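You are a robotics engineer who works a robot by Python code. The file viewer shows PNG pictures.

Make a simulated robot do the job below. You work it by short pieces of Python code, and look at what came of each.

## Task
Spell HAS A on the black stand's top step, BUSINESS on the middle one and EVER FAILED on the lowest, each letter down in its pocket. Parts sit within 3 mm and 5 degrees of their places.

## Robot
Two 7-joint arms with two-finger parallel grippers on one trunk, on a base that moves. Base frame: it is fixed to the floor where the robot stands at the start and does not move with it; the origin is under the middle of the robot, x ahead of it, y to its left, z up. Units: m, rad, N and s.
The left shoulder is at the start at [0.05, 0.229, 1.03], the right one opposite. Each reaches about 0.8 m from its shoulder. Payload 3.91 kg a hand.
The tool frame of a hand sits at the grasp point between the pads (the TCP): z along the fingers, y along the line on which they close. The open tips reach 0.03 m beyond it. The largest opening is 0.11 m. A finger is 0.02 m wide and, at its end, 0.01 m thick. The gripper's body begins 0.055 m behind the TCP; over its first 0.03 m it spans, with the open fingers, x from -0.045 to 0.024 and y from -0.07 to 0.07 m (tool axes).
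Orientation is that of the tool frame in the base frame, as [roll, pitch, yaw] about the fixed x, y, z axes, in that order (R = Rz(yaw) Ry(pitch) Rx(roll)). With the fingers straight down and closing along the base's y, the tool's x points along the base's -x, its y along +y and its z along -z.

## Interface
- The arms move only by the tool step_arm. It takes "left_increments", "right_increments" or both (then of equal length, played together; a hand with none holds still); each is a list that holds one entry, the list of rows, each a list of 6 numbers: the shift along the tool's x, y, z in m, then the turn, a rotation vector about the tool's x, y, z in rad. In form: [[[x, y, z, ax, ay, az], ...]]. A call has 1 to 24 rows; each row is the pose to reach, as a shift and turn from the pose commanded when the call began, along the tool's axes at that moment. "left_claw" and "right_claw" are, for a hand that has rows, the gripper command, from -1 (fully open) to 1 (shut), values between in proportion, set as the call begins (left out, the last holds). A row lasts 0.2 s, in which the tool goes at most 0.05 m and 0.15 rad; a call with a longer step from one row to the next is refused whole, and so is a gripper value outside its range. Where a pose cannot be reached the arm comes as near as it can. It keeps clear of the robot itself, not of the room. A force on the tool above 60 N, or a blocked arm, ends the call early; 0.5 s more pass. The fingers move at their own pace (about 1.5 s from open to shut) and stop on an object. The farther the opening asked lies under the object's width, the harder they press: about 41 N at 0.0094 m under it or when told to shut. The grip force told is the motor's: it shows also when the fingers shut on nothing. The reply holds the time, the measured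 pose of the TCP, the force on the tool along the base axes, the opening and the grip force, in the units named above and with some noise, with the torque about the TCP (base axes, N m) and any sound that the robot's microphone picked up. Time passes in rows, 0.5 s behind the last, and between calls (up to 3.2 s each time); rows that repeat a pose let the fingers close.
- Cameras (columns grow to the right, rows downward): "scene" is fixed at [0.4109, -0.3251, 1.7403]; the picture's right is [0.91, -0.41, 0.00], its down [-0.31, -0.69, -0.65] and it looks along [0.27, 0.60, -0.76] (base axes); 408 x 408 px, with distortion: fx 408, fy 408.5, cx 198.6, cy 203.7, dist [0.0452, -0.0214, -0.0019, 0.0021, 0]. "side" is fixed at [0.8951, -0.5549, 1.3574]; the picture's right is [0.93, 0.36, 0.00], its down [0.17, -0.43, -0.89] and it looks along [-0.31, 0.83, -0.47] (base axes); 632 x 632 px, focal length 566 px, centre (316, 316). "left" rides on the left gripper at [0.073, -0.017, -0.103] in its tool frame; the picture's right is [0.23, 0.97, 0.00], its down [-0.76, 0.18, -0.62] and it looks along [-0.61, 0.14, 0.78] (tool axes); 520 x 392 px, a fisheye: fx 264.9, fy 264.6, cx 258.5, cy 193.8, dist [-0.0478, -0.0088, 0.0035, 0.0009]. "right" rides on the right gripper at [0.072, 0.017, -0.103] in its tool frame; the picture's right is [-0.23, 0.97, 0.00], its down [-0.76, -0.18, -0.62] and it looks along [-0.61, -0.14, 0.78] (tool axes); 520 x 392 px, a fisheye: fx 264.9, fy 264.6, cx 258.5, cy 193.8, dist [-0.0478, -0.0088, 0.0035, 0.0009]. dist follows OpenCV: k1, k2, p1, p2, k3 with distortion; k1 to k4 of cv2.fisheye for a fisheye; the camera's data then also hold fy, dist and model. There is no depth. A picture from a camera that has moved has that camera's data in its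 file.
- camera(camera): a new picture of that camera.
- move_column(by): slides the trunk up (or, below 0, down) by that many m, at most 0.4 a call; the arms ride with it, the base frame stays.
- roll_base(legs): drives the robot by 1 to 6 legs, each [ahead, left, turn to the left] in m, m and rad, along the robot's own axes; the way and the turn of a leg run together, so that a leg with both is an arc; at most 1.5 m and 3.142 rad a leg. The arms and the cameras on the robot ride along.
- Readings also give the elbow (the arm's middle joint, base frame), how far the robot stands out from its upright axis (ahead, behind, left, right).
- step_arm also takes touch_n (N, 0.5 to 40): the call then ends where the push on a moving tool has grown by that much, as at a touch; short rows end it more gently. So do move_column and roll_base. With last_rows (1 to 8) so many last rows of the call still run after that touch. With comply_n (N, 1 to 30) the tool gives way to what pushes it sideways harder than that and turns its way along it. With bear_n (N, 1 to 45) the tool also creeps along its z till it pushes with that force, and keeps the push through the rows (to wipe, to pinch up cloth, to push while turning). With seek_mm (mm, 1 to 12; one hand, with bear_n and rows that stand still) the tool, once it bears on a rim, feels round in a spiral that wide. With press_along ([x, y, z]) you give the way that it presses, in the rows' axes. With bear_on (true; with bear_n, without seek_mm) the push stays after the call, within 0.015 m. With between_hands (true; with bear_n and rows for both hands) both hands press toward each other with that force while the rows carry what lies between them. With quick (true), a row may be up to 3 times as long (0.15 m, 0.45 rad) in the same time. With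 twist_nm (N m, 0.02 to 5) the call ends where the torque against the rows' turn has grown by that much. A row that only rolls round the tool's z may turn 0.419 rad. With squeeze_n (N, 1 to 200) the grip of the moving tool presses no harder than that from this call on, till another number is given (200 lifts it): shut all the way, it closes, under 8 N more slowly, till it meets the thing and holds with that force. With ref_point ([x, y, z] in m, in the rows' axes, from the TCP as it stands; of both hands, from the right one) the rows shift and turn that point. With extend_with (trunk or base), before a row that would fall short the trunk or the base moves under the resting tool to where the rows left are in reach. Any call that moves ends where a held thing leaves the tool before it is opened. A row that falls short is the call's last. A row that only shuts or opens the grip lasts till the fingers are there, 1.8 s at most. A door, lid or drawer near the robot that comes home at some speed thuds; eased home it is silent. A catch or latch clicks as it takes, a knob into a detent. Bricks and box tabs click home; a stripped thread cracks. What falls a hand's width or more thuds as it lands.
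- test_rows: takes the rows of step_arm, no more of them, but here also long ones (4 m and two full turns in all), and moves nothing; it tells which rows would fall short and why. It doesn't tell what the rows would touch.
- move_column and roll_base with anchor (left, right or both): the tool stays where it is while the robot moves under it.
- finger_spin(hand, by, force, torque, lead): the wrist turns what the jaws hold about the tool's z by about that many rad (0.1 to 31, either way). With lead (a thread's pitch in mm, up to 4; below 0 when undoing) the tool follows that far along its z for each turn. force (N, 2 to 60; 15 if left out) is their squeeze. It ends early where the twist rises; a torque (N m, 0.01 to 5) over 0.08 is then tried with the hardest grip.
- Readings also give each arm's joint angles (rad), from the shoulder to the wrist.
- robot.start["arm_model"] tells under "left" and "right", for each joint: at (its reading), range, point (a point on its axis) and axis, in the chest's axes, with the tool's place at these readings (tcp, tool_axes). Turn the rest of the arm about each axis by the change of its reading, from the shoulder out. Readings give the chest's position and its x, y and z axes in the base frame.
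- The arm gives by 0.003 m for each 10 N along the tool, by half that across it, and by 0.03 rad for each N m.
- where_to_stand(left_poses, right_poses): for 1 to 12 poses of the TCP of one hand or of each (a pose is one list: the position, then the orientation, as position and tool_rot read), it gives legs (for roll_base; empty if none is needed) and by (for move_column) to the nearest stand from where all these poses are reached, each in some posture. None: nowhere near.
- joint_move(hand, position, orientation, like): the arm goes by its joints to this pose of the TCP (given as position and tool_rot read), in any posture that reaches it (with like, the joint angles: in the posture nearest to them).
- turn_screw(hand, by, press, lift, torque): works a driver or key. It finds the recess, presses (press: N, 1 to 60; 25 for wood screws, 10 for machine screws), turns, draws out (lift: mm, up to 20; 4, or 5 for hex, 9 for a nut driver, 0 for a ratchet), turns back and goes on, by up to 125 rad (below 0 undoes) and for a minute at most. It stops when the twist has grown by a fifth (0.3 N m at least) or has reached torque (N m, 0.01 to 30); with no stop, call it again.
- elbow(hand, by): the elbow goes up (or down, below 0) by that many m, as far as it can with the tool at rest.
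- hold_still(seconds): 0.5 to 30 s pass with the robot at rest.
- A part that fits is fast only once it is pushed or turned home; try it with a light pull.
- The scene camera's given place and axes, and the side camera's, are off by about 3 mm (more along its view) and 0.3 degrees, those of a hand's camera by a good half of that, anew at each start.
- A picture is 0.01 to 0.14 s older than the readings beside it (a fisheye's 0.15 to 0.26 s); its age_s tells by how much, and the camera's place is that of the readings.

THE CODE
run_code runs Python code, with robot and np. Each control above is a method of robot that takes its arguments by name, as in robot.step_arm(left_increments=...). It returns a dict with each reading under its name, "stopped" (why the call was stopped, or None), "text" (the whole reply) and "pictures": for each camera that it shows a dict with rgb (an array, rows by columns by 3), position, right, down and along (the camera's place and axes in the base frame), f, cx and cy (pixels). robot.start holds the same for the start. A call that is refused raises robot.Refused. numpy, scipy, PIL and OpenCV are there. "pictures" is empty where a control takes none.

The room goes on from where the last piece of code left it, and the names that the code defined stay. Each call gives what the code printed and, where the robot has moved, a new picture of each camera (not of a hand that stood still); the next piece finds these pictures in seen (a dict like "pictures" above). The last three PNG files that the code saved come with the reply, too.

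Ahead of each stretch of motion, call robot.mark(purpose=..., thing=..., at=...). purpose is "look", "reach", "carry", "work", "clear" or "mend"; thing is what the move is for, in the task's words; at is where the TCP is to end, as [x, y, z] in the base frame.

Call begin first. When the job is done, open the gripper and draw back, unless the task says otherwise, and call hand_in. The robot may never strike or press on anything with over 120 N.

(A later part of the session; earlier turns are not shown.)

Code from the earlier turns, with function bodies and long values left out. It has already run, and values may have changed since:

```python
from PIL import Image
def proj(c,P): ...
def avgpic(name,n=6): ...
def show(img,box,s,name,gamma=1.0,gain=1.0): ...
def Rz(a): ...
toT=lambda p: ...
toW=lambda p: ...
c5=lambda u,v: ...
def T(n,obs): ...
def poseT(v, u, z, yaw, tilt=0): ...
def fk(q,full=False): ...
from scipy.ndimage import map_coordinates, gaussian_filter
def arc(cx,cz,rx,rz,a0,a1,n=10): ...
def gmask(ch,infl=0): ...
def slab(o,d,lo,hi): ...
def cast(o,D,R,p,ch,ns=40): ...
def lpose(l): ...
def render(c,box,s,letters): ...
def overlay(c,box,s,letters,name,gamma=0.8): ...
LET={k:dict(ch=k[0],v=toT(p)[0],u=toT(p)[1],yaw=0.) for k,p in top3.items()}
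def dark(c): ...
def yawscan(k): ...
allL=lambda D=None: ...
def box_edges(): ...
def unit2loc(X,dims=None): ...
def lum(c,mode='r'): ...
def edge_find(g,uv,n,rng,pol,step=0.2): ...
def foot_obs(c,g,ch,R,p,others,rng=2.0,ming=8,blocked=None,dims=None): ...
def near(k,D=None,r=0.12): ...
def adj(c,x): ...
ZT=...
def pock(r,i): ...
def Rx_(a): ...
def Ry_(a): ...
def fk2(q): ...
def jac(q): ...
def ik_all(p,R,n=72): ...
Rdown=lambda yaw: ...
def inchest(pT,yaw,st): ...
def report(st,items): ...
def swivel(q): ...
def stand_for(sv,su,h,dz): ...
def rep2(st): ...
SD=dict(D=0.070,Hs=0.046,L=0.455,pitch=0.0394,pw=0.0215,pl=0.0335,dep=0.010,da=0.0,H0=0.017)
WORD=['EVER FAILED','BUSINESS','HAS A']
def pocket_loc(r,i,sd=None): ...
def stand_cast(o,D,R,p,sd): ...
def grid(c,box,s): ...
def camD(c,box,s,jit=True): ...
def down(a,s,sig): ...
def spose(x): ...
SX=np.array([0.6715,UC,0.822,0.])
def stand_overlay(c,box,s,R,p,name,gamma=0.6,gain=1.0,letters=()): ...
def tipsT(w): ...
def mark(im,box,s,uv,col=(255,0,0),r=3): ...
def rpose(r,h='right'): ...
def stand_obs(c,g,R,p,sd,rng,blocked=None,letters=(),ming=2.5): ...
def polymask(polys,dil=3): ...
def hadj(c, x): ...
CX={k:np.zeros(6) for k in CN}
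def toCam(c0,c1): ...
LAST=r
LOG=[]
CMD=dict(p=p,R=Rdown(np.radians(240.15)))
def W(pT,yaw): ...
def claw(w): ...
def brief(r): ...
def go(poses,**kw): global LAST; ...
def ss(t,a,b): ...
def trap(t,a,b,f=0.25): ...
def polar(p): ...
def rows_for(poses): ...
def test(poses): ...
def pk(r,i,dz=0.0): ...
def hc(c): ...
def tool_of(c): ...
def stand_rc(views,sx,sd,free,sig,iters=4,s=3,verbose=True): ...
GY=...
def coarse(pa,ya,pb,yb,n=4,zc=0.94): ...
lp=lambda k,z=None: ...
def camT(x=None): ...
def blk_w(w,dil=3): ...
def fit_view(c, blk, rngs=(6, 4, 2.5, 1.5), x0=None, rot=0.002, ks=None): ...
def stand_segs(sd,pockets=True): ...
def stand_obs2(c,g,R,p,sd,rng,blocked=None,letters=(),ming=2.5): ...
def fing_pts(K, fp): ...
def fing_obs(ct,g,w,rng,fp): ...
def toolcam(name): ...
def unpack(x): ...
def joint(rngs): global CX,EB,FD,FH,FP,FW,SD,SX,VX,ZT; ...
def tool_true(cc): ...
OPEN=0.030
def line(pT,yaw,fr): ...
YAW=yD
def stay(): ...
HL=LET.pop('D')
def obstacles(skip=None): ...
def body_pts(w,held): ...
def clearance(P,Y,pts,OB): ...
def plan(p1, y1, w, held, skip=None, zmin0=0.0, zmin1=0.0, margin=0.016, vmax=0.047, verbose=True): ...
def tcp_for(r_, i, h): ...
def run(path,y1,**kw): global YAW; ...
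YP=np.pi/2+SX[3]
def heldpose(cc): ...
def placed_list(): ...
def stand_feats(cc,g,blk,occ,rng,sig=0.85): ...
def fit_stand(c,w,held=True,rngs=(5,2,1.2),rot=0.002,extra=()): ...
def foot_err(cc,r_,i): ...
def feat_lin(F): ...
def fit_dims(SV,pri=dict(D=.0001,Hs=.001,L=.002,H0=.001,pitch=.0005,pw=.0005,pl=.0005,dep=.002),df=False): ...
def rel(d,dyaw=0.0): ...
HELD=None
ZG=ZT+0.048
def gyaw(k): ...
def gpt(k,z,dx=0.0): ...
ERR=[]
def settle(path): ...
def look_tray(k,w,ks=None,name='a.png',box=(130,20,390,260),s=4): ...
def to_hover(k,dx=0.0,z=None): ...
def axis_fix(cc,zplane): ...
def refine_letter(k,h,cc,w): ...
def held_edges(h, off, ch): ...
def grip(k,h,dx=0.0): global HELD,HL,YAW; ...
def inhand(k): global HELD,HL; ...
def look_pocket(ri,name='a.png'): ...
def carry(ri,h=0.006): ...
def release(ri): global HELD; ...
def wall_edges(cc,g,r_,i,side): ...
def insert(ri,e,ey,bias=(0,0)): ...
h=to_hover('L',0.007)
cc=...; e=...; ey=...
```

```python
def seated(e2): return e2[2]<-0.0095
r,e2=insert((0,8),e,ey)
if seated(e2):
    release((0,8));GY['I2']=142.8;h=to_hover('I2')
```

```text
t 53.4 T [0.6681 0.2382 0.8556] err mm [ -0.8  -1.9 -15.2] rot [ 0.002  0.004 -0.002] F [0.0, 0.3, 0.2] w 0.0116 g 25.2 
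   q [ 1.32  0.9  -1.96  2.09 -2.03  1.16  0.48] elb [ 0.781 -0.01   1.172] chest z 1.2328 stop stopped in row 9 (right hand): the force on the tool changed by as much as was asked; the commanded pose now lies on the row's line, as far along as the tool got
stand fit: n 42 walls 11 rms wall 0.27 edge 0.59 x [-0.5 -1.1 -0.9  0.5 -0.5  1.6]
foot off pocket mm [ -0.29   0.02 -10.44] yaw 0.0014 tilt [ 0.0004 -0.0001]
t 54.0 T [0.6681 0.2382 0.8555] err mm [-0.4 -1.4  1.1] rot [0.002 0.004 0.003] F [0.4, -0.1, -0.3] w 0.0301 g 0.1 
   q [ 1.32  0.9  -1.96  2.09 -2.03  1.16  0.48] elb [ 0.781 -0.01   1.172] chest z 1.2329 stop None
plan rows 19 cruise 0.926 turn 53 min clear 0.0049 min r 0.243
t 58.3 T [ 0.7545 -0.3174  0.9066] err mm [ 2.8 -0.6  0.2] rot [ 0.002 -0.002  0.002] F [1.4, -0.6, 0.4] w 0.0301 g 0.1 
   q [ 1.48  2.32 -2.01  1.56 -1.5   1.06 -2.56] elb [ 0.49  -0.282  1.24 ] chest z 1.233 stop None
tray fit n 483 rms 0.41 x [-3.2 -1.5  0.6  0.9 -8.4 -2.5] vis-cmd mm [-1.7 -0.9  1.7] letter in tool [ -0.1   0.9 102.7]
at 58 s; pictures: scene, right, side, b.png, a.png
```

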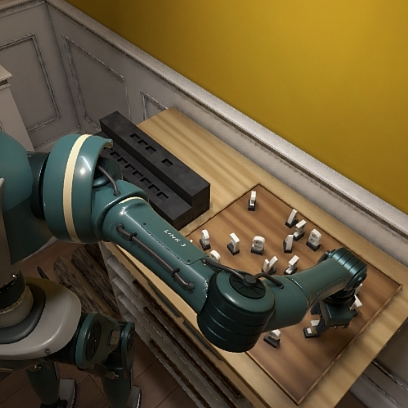

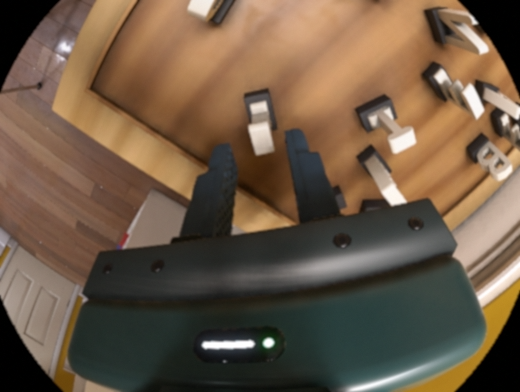

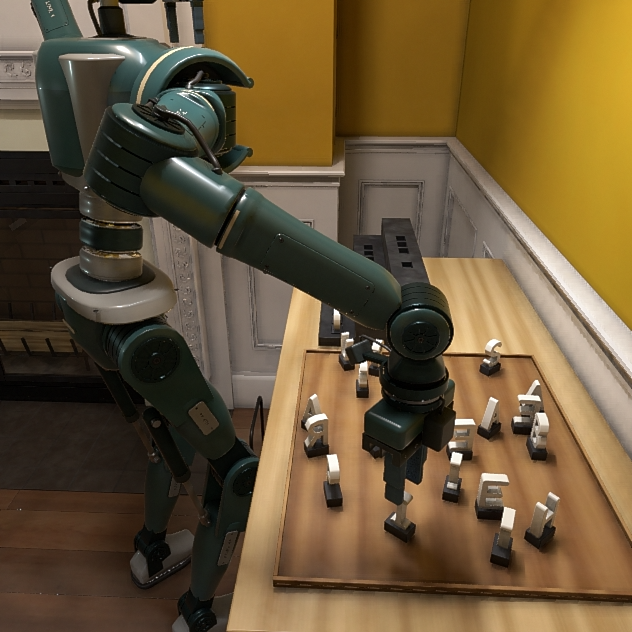

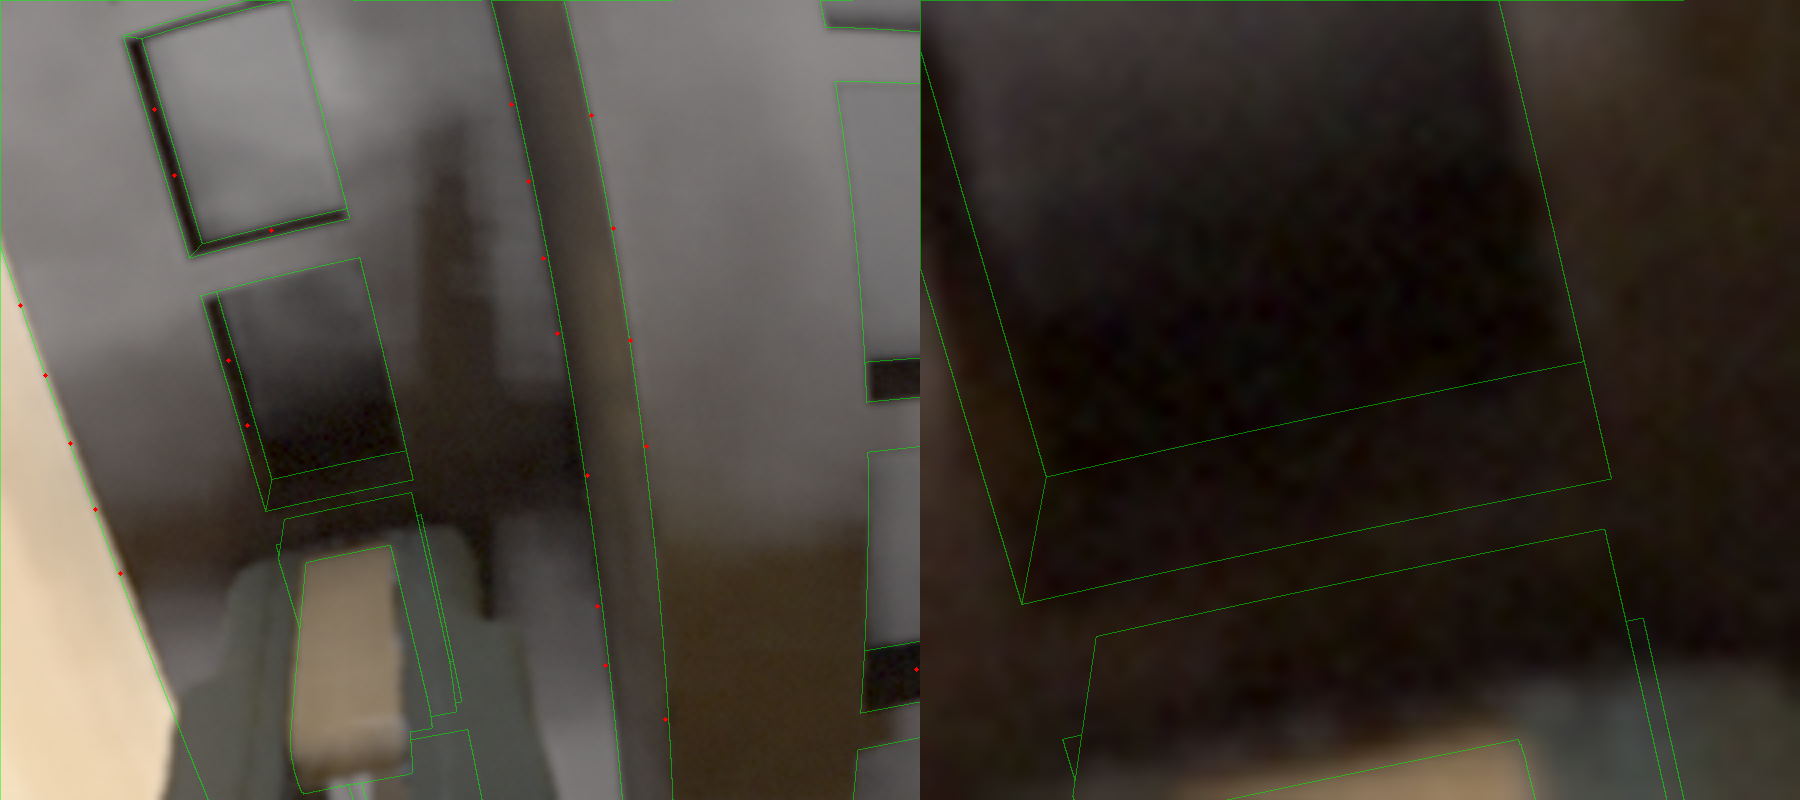

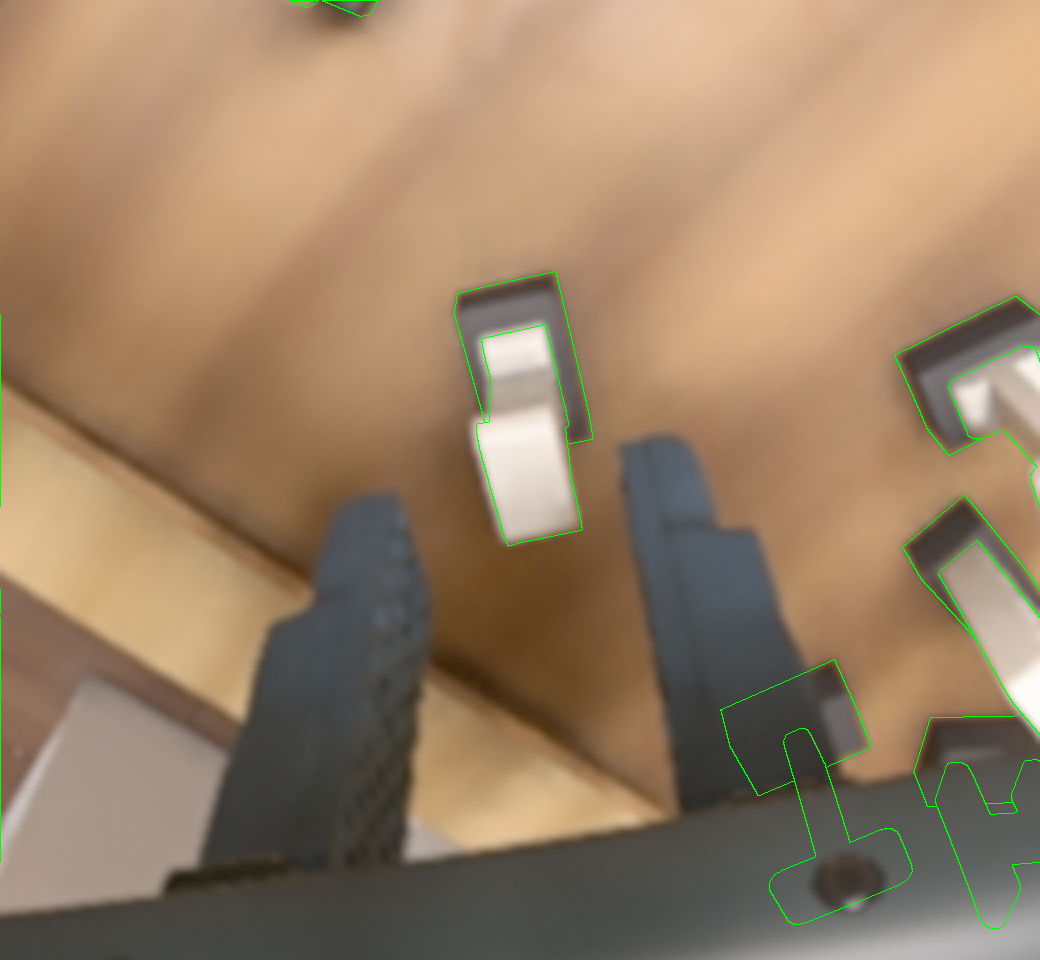

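```python
PAN=[]
def ov(c,box,s,letters,gamma=0.7):
    im=show(c['rgb'],box,s,None,gamma);lab=render(c,box,s,letters)
    e=(lab!=np.roll(lab,1,0))|(lab!=np.roll(lab,1,1));e[0]=False;e[:,0]=False;im[e]=(0.4*im[e]+np.array([0,153,0])).astype(np.uint8);return im
def flush():
    if PAN:
        H=max(p.shape[0] for p in PAN);Image.fromarray(np.hstack([np.pad(p,((0,H-p.shape[0]),(0,4),(0,0))) for p in PAN])).save('a.png');PAN.clear()
def brief(r):
    p,R=rpose(r);q=np.round(r['right_joint angles'],1)
    print('  t',r['clock'],'err',np.round(toT(p-CMD['p'])*1e3,1),'F',r['right_wrist_force'],'w',r['right_width'],'g',r['right_grasp_force'],'q',q,'cz',r['chest position'][2],(r['stopped'] or '')[:75])
    ex=[l for l in r['text'].split('\n') if (':' not in l or l.split(':')[0] not in LOG[0][1]) and 'joints allow' not in l and 'changed by as much' not in l]
    if ex: print('   ',ex)
def look_tray(k,w,ks=None):
    h=avgpic('right',3);x,n,e,cc=fit_view(hc(h),blk_w(w),rngs=(5,3,1.5),rot=0.001,ks=ks)
    p,R=tool_true(cc);Rl,pl=lpose(LET[k])
    print('hover',k,'n',n,'rms %.2f'%e,'x',np.round(x*1e3,1),'vis-cmd',np.round(toT(p-CMD['p'])*1e3,1),'letter in tool',np.round(R.T@(pl-p)*1e3,1))
    PAN.append(ov(cc,(200,60,320,190),4,allL()));return h,cc,p,R
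def look_pocket(ri,name=True):
    g=avgpic('right',3);cc,F=fit_stand(g,0.012);e,ey,tl=foot_err(cc,*ri);print('foot off pocket mm',np.round(e*1e3,2),'yaw %.4f'%ey,'tilt',np.round(tl,4))
    HELD['F']=F
    if name=='a.png' or name is True:
        box=(200,30,310,160);im=stand_overlay(cc,box,4,*spose(SX),None,0.5,1.3,letters=[heldpose(cc)]);mark(im,box,4,F[:,5:7],r=2);PAN.append(im)
    return cc,e,ey
def inhand(k):
    global HELD,HL
    w=LAST['right_width'];h=avgpic('right',4)
    x,n,e,cc=fit_view(hc(h),blk_w(w),rngs=(4.5,3,1.5),rot=0.001,ks=[j for j in LET if j!=k])
    p,R=tool_true(cc);Rl,pl=lpose(LET[k]);o=R.T@(pl-p)
    HELD=dict(k=k,ch=k[0],off=np.array([o[0],-0.0002,o[2]]),h=h);dx,gr=held_edges(h,HELD['off'],k[0])
    print('closed: n',n,'rms %.2f'%e,'vis-cmd',np.round(toT(axis_fix(cc,ZT)-CMD['p'])*1e3,1),'letter in tool',np.round(o*1e3,2),'edge dx %.2f (grad %.0f)'%(dx*1e3,gr))
    HELD['dx']=dx;HELD['gr']=gr;HELD['n']=n
    if gr>15 and abs(dx)<0.001: HELD['off'][0]+=0.6*(dx+0.0001)
    CMD['p']=axis_fix(cc,ZT);HL=LET.pop(k)
    PAN.append(ov(cc,(220,95,300,225),4,[heldpose(cc)],0.5));return h
def grip(k,h,dx=0.0):
    global YAW
    x,n,e,cc=fit_view(hc(h),blk_w(OPEN),rngs=(5,3,1.5),rot=0.001);refine_letter(k,h,cc,OPEN)
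    CMD['p']=axis_fix(cc,ZT+0.01)-[0,0,0.0007];y=gyaw(k)
    r=go(line(gpt(k,ZG,dx),y,[(.7,.15),(1,.45),(1,.78),(1,.95),(1,1)]));YAW=y
    if r['stopped'] or abs(r['right_wrist_force'][2])>4: return
    r=go(stay(),right_claw=1,squeeze_n=25)
    return inhand(k)
DX=dict(L=0.007,U=0.006,H=0.005,F=0.003)
def cycle(k,ri,nxt):
    global h,cc,e,ey,e2
    try:
        assert WORD[ri[0]][ri[1]]==k[0]
        if grip(k,h,DX.get(k,0)) is None: print('HALT descent');return
        if not 0.0095<LAST['right_width']<0.0135 or (HELD['gr']>15 and abs(HELD['dx'])>0.0008) or not 0.045<HELD['off'][2]<0.051: print('HALT grip');return
        finish(ri,nxt)
    finally: flush()
def finish(ri,nxt):
    global h,cc,e,ey,e2
    o=carry(ri)
    if o is None: print('HALT carry');return
    cc,e,ey=o
    if np.abs(e[:2]).max()>0.005 or not 0.002<e[2]<0.011 or HELD['F'][:,8].sum()<3 or LAST['right_width']<0.0095: print('HALT pocket');return
    seat(ri,nxt)
def seat(ri,nxt):
    global h,e2
    r,e2=insert(ri,e,ey)
    if not seated(e2): print('HALT not seated');return
    release(ri)
    if nxt: h=to_hover(nxt,DX.get(nxt,0))
cycle('I2',(0,7),'A1')
```

```text
refine I2 91 [-0.08 -0.18  2.32]
  t 59.6 err [ 2.5 -0.1  1.5] F [0.1, -0.6, -1.4] w 0.0301 g 0.0 q [ 1.6  2.2 -2.2  1.5 -1.5  1.  -2.6] cz 1.2328 
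  t 60.8 err [ 2.6 -0.1  1.4] F [0.5, 0.5, 0.0] w 0.0117 g 24.8 q [ 1.6  2.2 -2.2  1.5 -1.5  1.  -2.6] cz 1.2328 
    ['left_mean force: [0.27, 0.23, -0.04]', 'right_mean force: [0.02, 0.12, 0.1]']
closed: n 302 rms 0.36 vis-cmd [ 0.  -0.9  1. ] letter in tool [ 0.56  0.68 49.03] edge dx -0.27 (grad 35)
plan rows 21 cruise 0.942 turn -53 min clear 0.006 min r 0.25
  t 65.3 err [ 1.5  1.1 -2.9] F [-0.2, -0.2, 0.8] w 0.0117 g 25.0 q [ 1.3  0.8 -1.9  2.  -2.   1.2  0.5] cz 1.2298 
stand fit: n 53 walls 14 rms wall 0.26 edge 0.37 x [ 1.2  1.   0.9 -0.2 -0.6  2.3]
foot off pocket mm [1.22 2.53 6.76] yaw 0.0039 tilt [-0.0012  0.0024]
  t 67.7 err [ -0.3  -1.4 -16.6] F [-0.3, 0.4, 0.6] w 0.0117 g 24.7 q [ 1.3  0.8 -1.9  2.  -2.   1.2  0.5] cz 1.2297 stopped in row 9 (right hand): the force on the tool changed by as much as 
stand fit: n 42 walls 12 rms wall 0.30 edge 0.45 x [-0.4 -1.8 -0.7 -0.5 -1.9  1.8]
foot off pocket mm [ -0.34  -0.08 -11.56] yaw 0.0032 tilt [-0.0034  0.0011]
  t 68.2 err [ 0.1 -0.8  0.9] F [0.4, 0.6, 0.5] w 0.0298 g 0.1 q [ 1.3  0.8 -1.9  2.  -2.   1.2  0.5] cz 1.2298 
    ['left_mean force: [0.35, -0.03, 0.16]', 'right_mean force: [0.15, 0.32, 0.2]']
plan rows 17 cruise 0.946 turn 53 min clear 0.0048 min r 0.225
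  t 72.1 err [1.1 0.  1.4] F [-0.4, 0.4, 0.4] w 0.0298 g 0.1 q [ 1.1  2.4 -2.   2.4 -2.   0.8 -1.6] cz 1.2288 
hover A1 n 383 rms 0.33 x [-1.7 -1.6 -1.4 -0.5 -5.5  0.2] vis-cmd [-0.6 -0.9  0.7] letter in tool [  0.8   0.9 101.7]
at 72 s; pictures: scene, right, side, a.png
```

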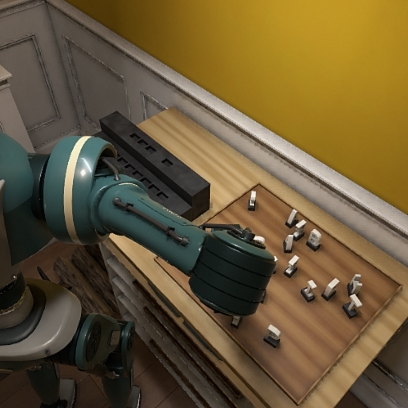

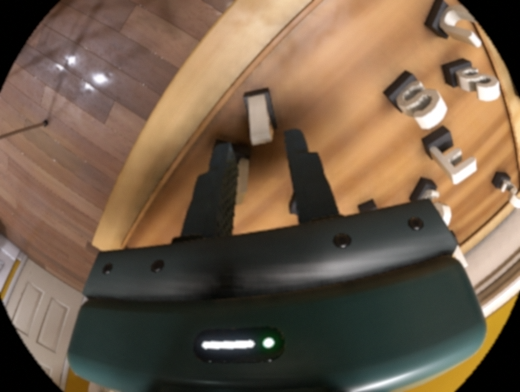

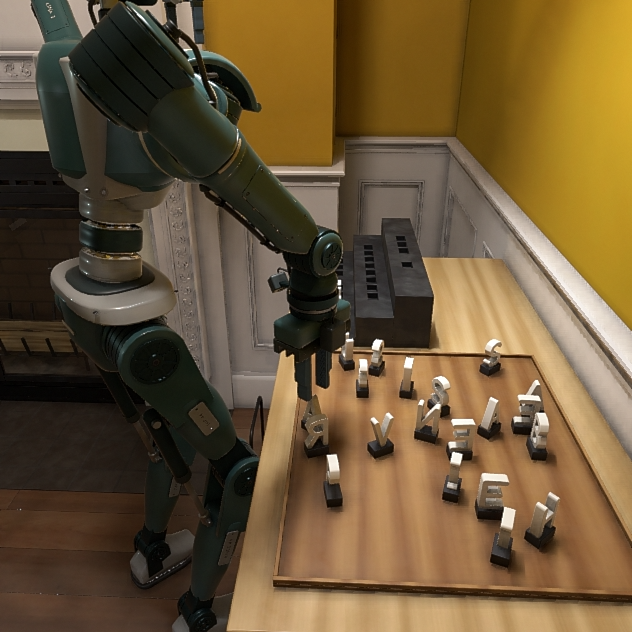

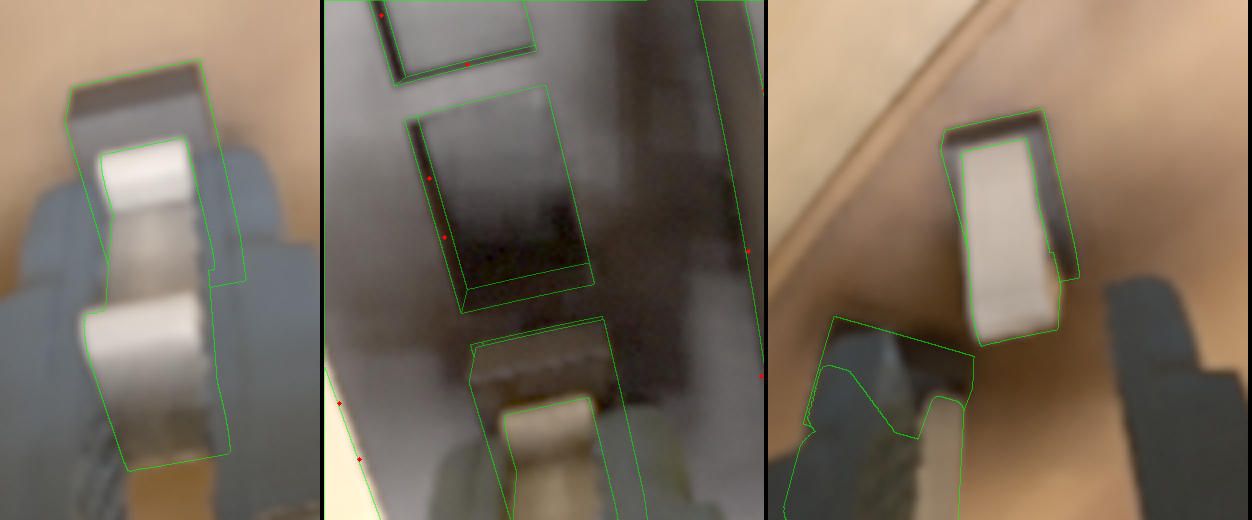

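```python
PRE=np.array([-0.001,-0.0012,0])
def carry(ri,h=0.006):
    p0=toT(CMD['p']);p1=tcp_for(*ri,h)+PRE
    path=plan(p1,YP,0.012,True,zmin0=ZG+0.012,zmin1=p1[2]+0.012)
    robot.mark(purpose='carry',thing='letter '+HELD['ch'],at=list(toW(tcp_for(*ri,-0.011))))
    r=run(settle(path),YP)
    if r is None or r['stopped']: return None
    cc,e,ey=look_pocket(ri);ERR.append((p1-p0,e-PRE-[0,0,h]));return cc,e,ey
def brief(r):
    p,R=rpose(r);q=np.round(r['right_joint angles'],1)
    print('  t',r['clock'],'err',np.round(toT(p-CMD['p'])*1e3,1),'F',r['right_wrist_force'],'w',r['right_width'],'g',r['right_grasp_force'],'q',q,'cz',r['chest position'][2],(r['stopped'] or '')[:50])
    ex=[l for l in r['text'].split('\n') if (':' not in l or l.split(':')[0] not in LOG[0][1]) and 'joints allow' not in l and 'changed by as much' not in l and 'mean force' not in l]
    if ex: print('   ',ex)
cycle('A1',(0,6),'F')
```

```text
refine A1 82 [-0.11 -0.1   4.33]
  t 73.6 err [2.  1.5 1.3] F [-0.4, 0.9, -1.0] w 0.0298 g 0.0 q [ 1.2  2.2 -2.3  2.3 -2.2  0.7 -1.5] cz 1.2288 
  t 74.6 err [2.  1.4 1.2] F [-0.3, -0.5, -0.1] w 0.0117 g 25.3 q [ 1.2  2.2 -2.3  2.3 -2.2  0.7 -1.5] cz 1.2288 
closed: n 267 rms 0.35 vis-cmd [-2.1  0.6  1.7] letter in tool [-2.01  0.79 49.71] edge dx 0.20 (grad 28)
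plan rows 18 cruise 0.942 turn -53 min clear 0.0058 min r 0.223
  t 78.5 err [ 3.6 -0.1 -2.4] F [0.3, 0.5, -0.2] w 0.0116 g 25.5 q [ 1.2  0.7 -1.7  1.9 -2.   1.3  0.4] cz 1.2302 
stand fit: n 52 walls 12 rms wall 0.22 edge 0.34 x [-0.6 -1.1  2.6 -1.7  0.7  2.5]
foot off pocket mm [ 0.88 -0.57  7.17] yaw 0.0072 tilt [-0.0009  0.0006]
  t 80.9 err [  1.5   0.5 -16.3] F [-0.1, -0.1, 0.8] w 0.0116 g 25.4 q [ 1.2  0.7 -1.7  1.9 -2.   1.3  0.4] cz 1.2301 stopped in row 9 (right hand): the force on the to
stand fit: n 40 walls 8 rms wall 0.29 edge 0.46 x [-1.2  0.5 -1.3 -0.5 -0.8 -2.6]
foot off pocket mm [ -0.37  -0.12 -11.57] yaw 0.0040 tilt [-0.0027  0.0003]
  t 81.6 err [ 0.7 -0.5  1.3] F [0.3, 0.1, 0.1] w 0.0295 g 0.1 q [ 1.2  0.7 -1.7  1.9 -2.   1.3  0.4] cz 1.2302 
plan rows 31 cruise 0.958 turn -192 min clear 0.0048 min r 0.273
  t 85.3 err [ 1.6 -1.1 -0.2] F [-0.1, -0.4, 0.6] w 0.0295 g 0.1 q [ 1.2  1.5 -1.5  2.3 -1.8  1.4  1.8] cz 1.229 
  t 88.7 err [ 2.1 -0.5  1.1] F [-0.6, 0.5, -0.4] w 0.0295 g 0.1 q [ 1.1  1.8 -1.7  2.1 -1.7  1.   2.8] cz 1.2276 
hover F n 584 rms 0.40 x [-2.4 -2.  -1.4  0.1 -2.7 -2.6] vis-cmd [ 0.5 -2.6  0.6] letter in tool [ -5.6   1.2 101.6]
at 89 s; pictures: scene, right, side, a.png
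```

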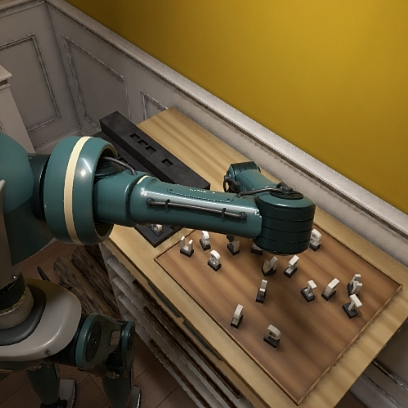

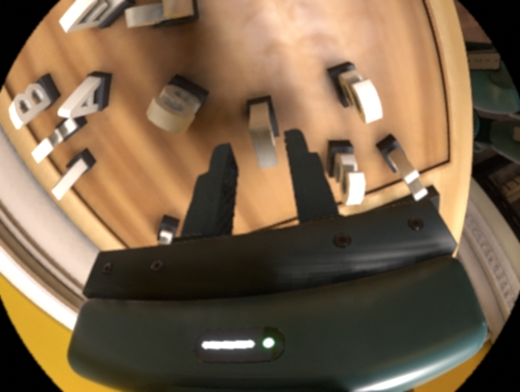

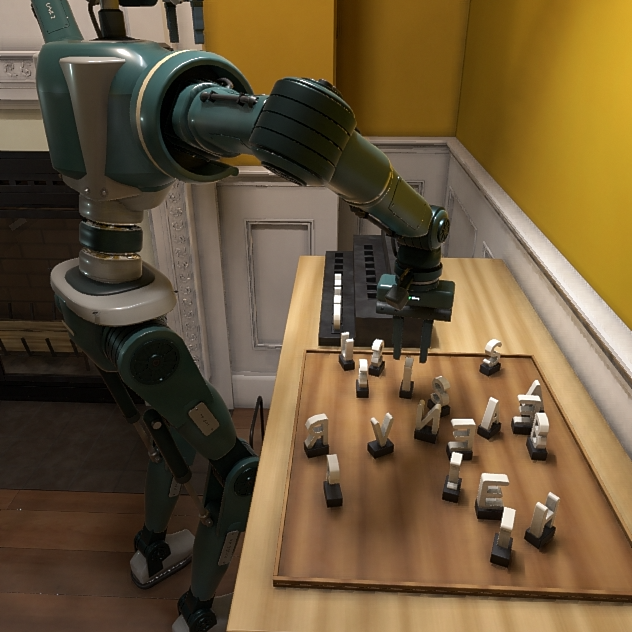

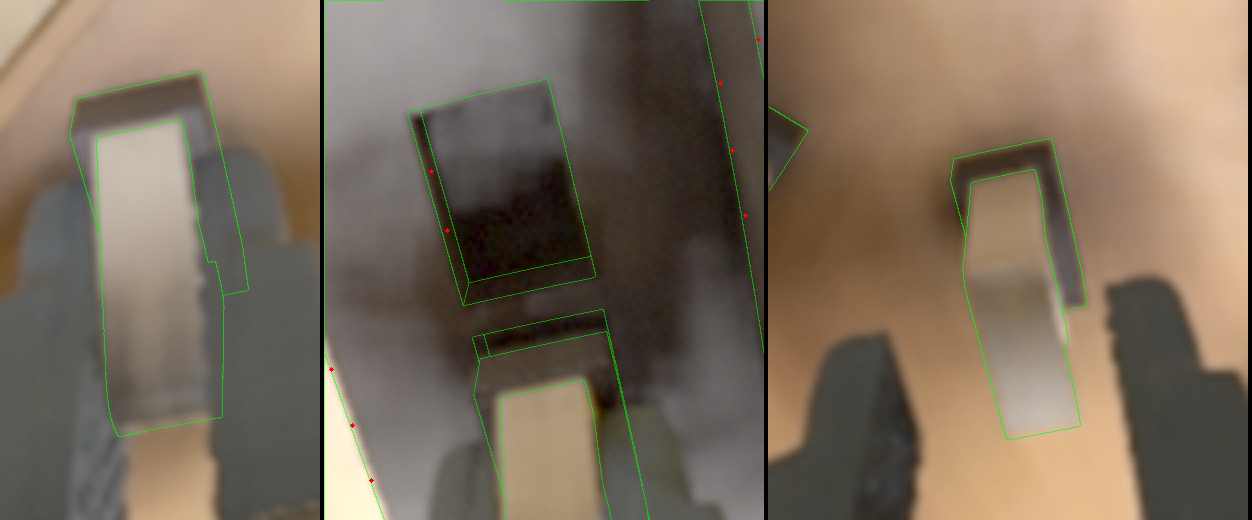

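```python
cycle('F',(0,5),'R')
```

```text
refine F 69 [ 0.16  0.3  10.88]
  t 90.2 err [ 2.6  2.8 -0. ] F [0.0, -0.3, -0.6] w 0.0295 g 0.0 q [ 1.   1.7 -1.7  2.  -1.8  0.9  2.9] cz 1.2276 
  t 91.3 err [2.  2.5 1. ] F [0.7, -0.2, 0.2] w 0.0118 g 24.0 q [ 1.   1.7 -1.7  2.  -1.8  0.9  2.9] cz 1.2276 
closed: n 487 rms 0.42 vis-cmd [-0.4 -0.3  1.8] letter in tool [-3.38 -0.31 49.76] edge dx -0.14 (grad 18)
plan rows 31 cruise 0.974 turn 192 min clear 0.0058 min r 0.277
  t 95.0 err [ 1.1  1.5 -0.6] F [0.9, -0.9, -0.2] w 0.0118 g 23.8 q [ 1.3  1.3 -1.5  2.3 -1.8  1.5  1.7] cz 1.2276 
  t 98.4 err [ 1.1  2.4 -0.4] F [0.0, 0.5, 0.3] w 0.0118 g 24.5 q [ 1.2  0.6 -1.6  1.8 -1.9  1.4  0.4] cz 1.2297 
stand fit: n 53 walls 12 rms wall 0.25 edge 0.39 x [ 0.4 -0.2 -0.4 -0.3  0.2  0.7]
foot off pocket mm [-0.63  1.93  4.32] yaw 0.0020 tilt [-0.0011 -0.0015]
  t 100.9 err [  1.7  -0.7 -16.9] F [0.9, 0.6, -0.1] w 0.0118 g 24.3 q [ 1.2  0.6 -1.7  1.8 -2.   1.3  0.4] cz 1.2297 stopped in row 10 (right hand): the force on the t
stand fit: n 44 walls 11 rms wall 0.29 edge 0.49 x [-0.7 -1.1 -1.  -2.2 -0.3  1.8]
foot off pocket mm [ -0.13  -0.15 -10.9 ] yaw 0.0009 tilt [-0.0015 -0.0017]
  t 101.5 err [ 0.7 -1.7 -0.1] F [0.5, -0.7, -0.6] w 0.0295 g 0.0 q [ 1.2  0.6 -1.7  1.8 -2.   1.3  0.4] cz 1.2297 
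plan rows 19 cruise 0.954 turn -70 min clear 0.0049 min r 0.241
  t 105.7 err [ 3.  -1.3  1. ] F [-0.3, 0.7, -0.4] w 0.0295 g 0.1 q [ 1.   2.4 -2.   2.2 -1.8  0.6  0.2] cz 1.2298 
hover R n 278 rms 0.33 x [-0.8 -3.3  0.4  1.3 -0.  -2.4] vis-cmd [ 2.  -2.1  1.3] letter in tool [ -1.1  -2.7 102.3]
at 106 s; pictures: scene, right, side, a.png
```

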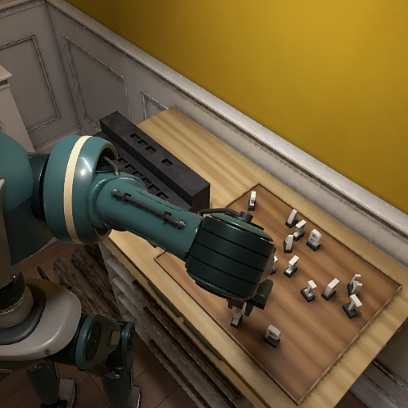

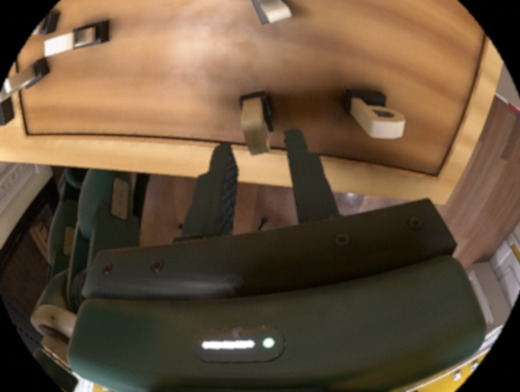

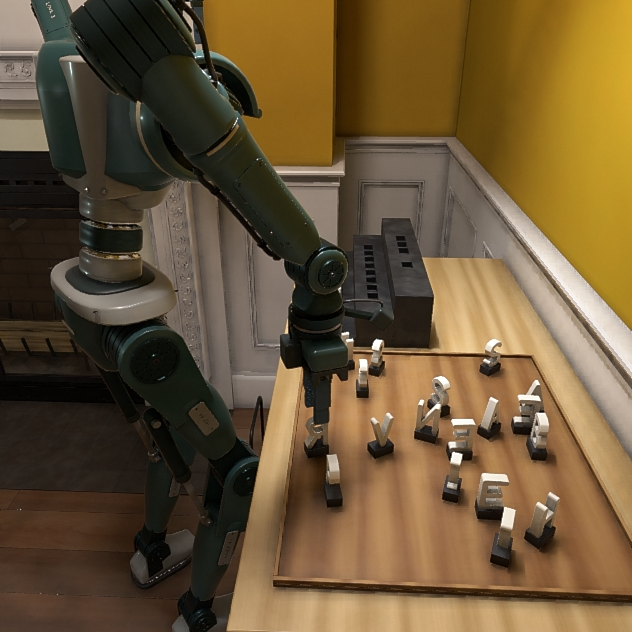

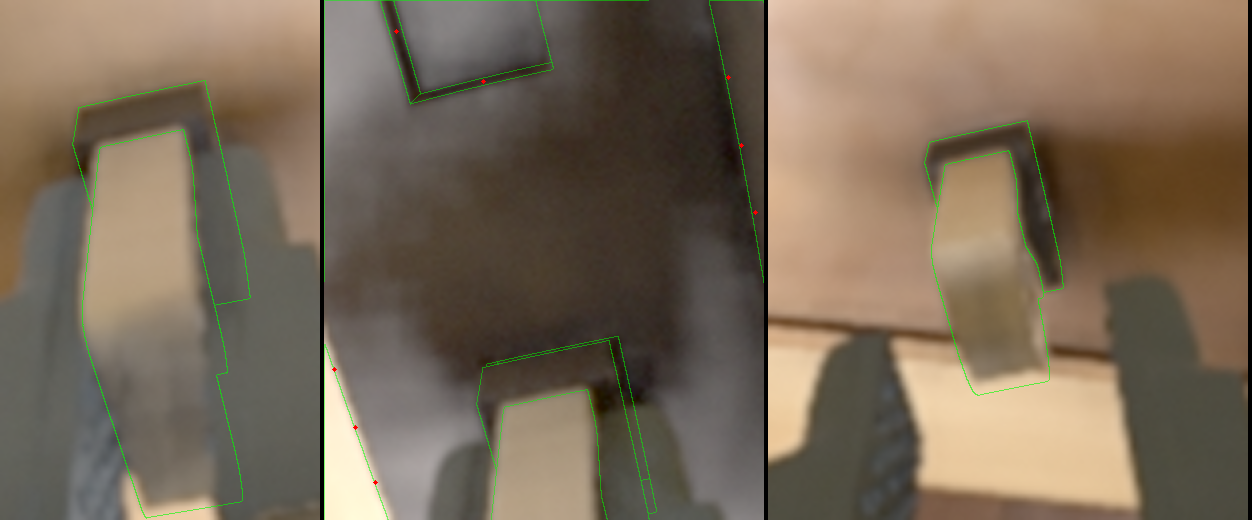

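```python
cycle('R',(0,3),'E4')
```

```text
refine R 63 [-0.39  0.64 -0.27]
  t 107.1 err [-0.3  1.   0.5] F [-0.1, -0.3, -0.8] w 0.0295 g 0.2 q [ 1.1  2.2 -2.2  2.2 -2.   0.6  0.4] cz 1.2298 
  t 108.3 err [-0.3  1.1  0.6] F [0.5, -0.1, 0.2] w 0.0119 g 24.6 q [ 1.1  2.2 -2.2  2.2 -2.   0.6  0.4] cz 1.2298 
closed: n 200 rms 0.25 vis-cmd [-0.2  1.   0. ] letter in tool [-0.16  0.98 48.05] edge dx 0.26 (grad 22)
plan rows 22 cruise 0.981 turn 70 min clear 0.006 min r 0.246
  t 113.1 err [-1.9  1.8  0.4] F [0.2, 0.4, 1.0] w 0.0119 g 24.8 q [ 1.   0.4 -1.4  1.5 -2.1  1.5  0.3] cz 1.2309 
stand fit: n 53 walls 12 rms wall 0.26 edge 0.33 x [ 0.4 -0.1 -0.7 -1.3  0.6  3.7]
foot off pocket mm [-3.68  0.71  6.62] yaw 0.0106 tilt [0.0039 0.0033]
  t 115.3 err [  3.   -0.1 -13.4] F [0.2, 0.0, 0.8] w 0.0119 g 24.8 q [ 1.   0.4 -1.4  1.5 -2.1  1.5  0.2] cz 1.2309 stopped in row 9 (right hand): the force on the to
stand fit: n 43 walls 11 rms wall 0.25 edge 0.34 x [ 0.5  0.5  0.4 -0.8  1.6 -0.2]
foot off pocket mm [ 0.02 -0.15 -7.62] yaw -0.0016 tilt [0.0028 0.0014]
HALT not seated
at 115 s; pictures: scene, right, side, a.png
```

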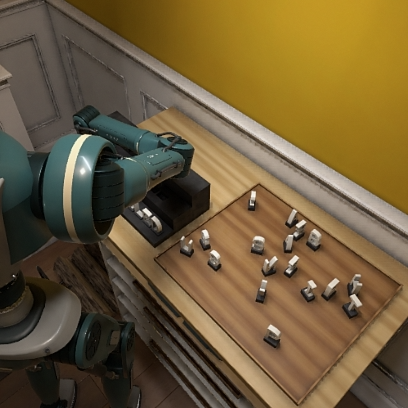

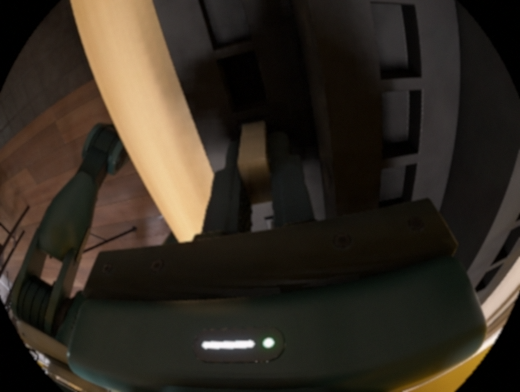

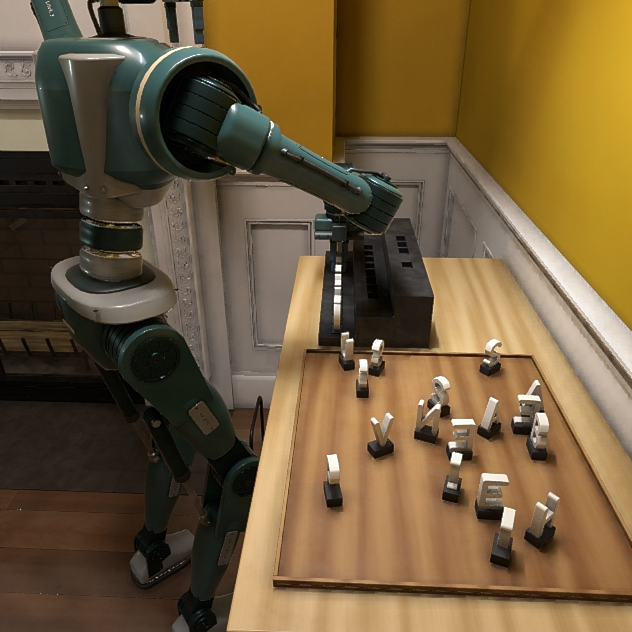

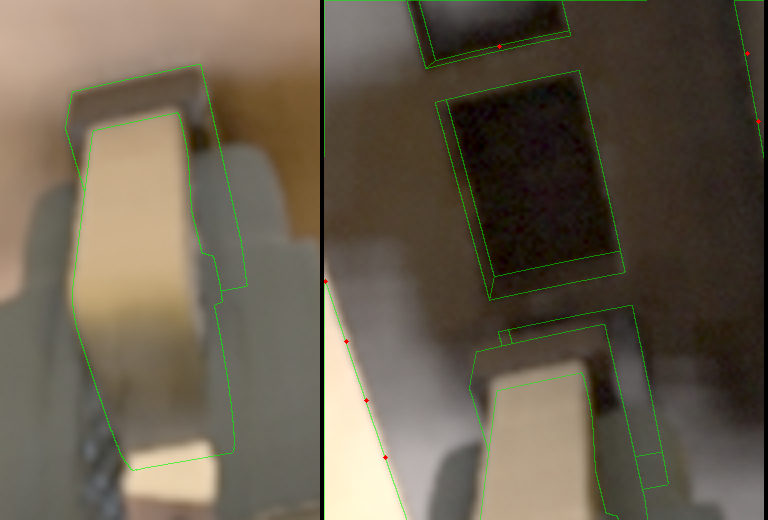

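```python
print(toT(LAST['right_elbow']),toT(LAST['right_position']),[ (np.round(toT(l[1]['right_position']),4)) for l in LOG[-6:]])
g=avgpic('right',8);cc,F=fit_stand(g,0.012)
box=(220,95,300,225)
PAN.append(ov(dict(hc(HELD['h'])),box,7,[heldpose(hc(HELD['h']))],0.5))
g5=dict(cc);g5['rgb']=g['rgb']*2;PAN.append(ov(g5,box,7,[heldpose(cc)],0.5))
s_=avgpic('side',3);PAN.append(ov(hadj(s_,CX['side']),(318,235,360,345),8,placed_list()+[heldpose(cc)],0.6));flush()
```

```text
[0.7286 0.1316 1.0805] [0.6707 0.4257 0.8591] [array([0.6693, 0.3506, 0.8572]), array([ 0.6481, -0.1809,  0.9074]), array([ 0.6443, -0.178 ,  0.8539]), array([ 0.6444, -0.1779,  0.854 ]), array([0.6657, 0.4276, 0.8729]), array([0.6707, 0.4257, 0.8591])]
stand fit: n 43 walls 11 rms wall 0.25 edge 0.31 x [ 0.5  0.5  0.4 -0.9  1.7 -0. ]
at 115 s; pictures: a.png
```

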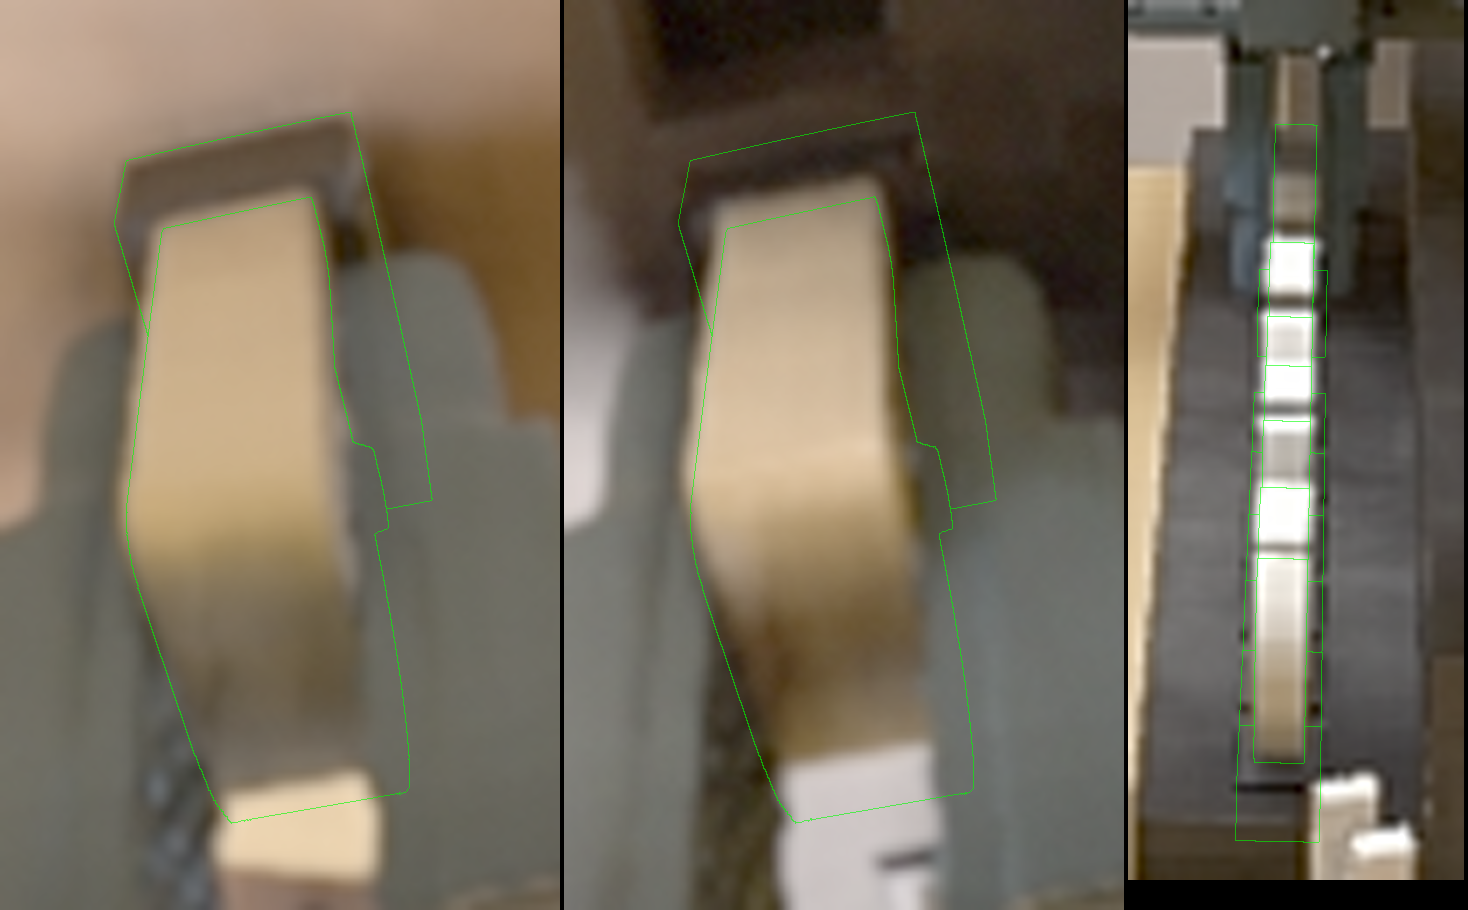

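```python
def glyph_edges(c):
    # where the held letter's near and far outlines cross its middle plane in the picture (px along that line)
    ct=camT();off=HELD['off'];Rl=np.diag([-1,1,-1.]);xs_=np.linspace(0.03,-0.075,400)
    P=np.c_[xs_+off[0],np.full(400,off[1]),np.full(400,0.034)];D=P-ct['position'];D[:,1]=0;o=ct['position'].copy();o[1]=off[1];D/=np.linalg.norm(D,axis=1)[:,None]
    tf,tg=cast(o,D,Rl,off,HELD['ch'],200);i=np.nonzero(np.isfinite(tg)&(tg<tf))[0];out=[];g=lum(c)
    for j,pol in((i[0],1),(i[-1],0)):
        Q=o+D[j]*tg[j]+np.outer(np.linspace(-.003,.003,7),[0,1,0]);uv=proj(ct,Q);t=uv[-1]-uv[0];t/=np.linalg.norm(t);n=np.array([-t[1],t[0]])
        s=np.arange(-8,8.01,0.1);U=uv[:,None]+n*s[None,:,None];pr=map_coordinates(g,[U[...,1],U[...,0]],order=1).mean(0)
        gr=gaussian_filter(np.gradient(pr,0.1),4);gr=gr if pol else np.abs(gr);k=gr.argmax()
        J=[(proj(ct,Q[3]+d)[0]-uv[3])@n for d in([.001,0,0],[0,0,.001])];out.append([s[k],gr[k],*J])
    return np.array(out)
def slip(g):
    a,b=glyph_edges(HELD['h']),glyph_edges(g);d=b[:,0]-a[:,0]
    print('slip px',np.round(d,2),'grad',np.round(a[:,1]),np.round(b[:,1]),'-> x,z mm',np.round(np.linalg.solve(a[:,2:],d),1));return d,a[:,2:],b[:,1]
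slip(g)
def finish(ri,nxt):
    global h,cc,e,ey,e2
    o=carry(ri)
    if o is None: print('HALT carry');return
    cc,e,ey=o;d,J,gr=slip(cc)
    if abs(d[0])>0.6: print('HALT slip');return
    if np.abs(e[:2]).max()>0.005 or not 0.002<e[2]<0.011 or HELD['F'][:,8].sum()<3 or LAST['right_width']<0.0095: print('HALT pocket');return
    seat(ri,nxt)
release((0,3));h=to_hover('E4');flush()
```

```text
slip px [-1.7 -4.5] grad [29. 47.] [11. 16.] -> x,z mm [-0.6  3.9]
  t 115.8 err [ 2.  -1.2  0.1] F [-0.3, -0.1, -0.7] w 0.0296 g 0.0 q [ 1.   0.4 -1.4  1.5 -2.1  1.5  0.2] cz 1.2309 
plan rows 40 cruise 0.966 turn -272 min clear 0.0048 min r 0.292
  t 120.5 err [ 1.4 -1.2  1.6] F [-0.2, -0.8, -0.6] w 0.0296 g 0.1 q [ 0.6  1.7 -1.   2.2 -1.7  1.3  2.1] cz 1.2309 
  t 124.8 err [3.4 0.1 1. ] F [0.4, -0.1, -0.3] w 0.0296 g 0.1 q [ 0.7  1.9 -1.7  1.2 -0.9  0.8  3. ] cz 1.2331 
hover E4 n 558 rms 0.36 x [-3.  -2.  -0.6 -0.1 -7.2 -2.5] vis-cmd [-0.7 -1.9  2. ] letter in tool [  0.1   2.2 103. ]
at 125 s; pictures: scene, right, side, a.png
```

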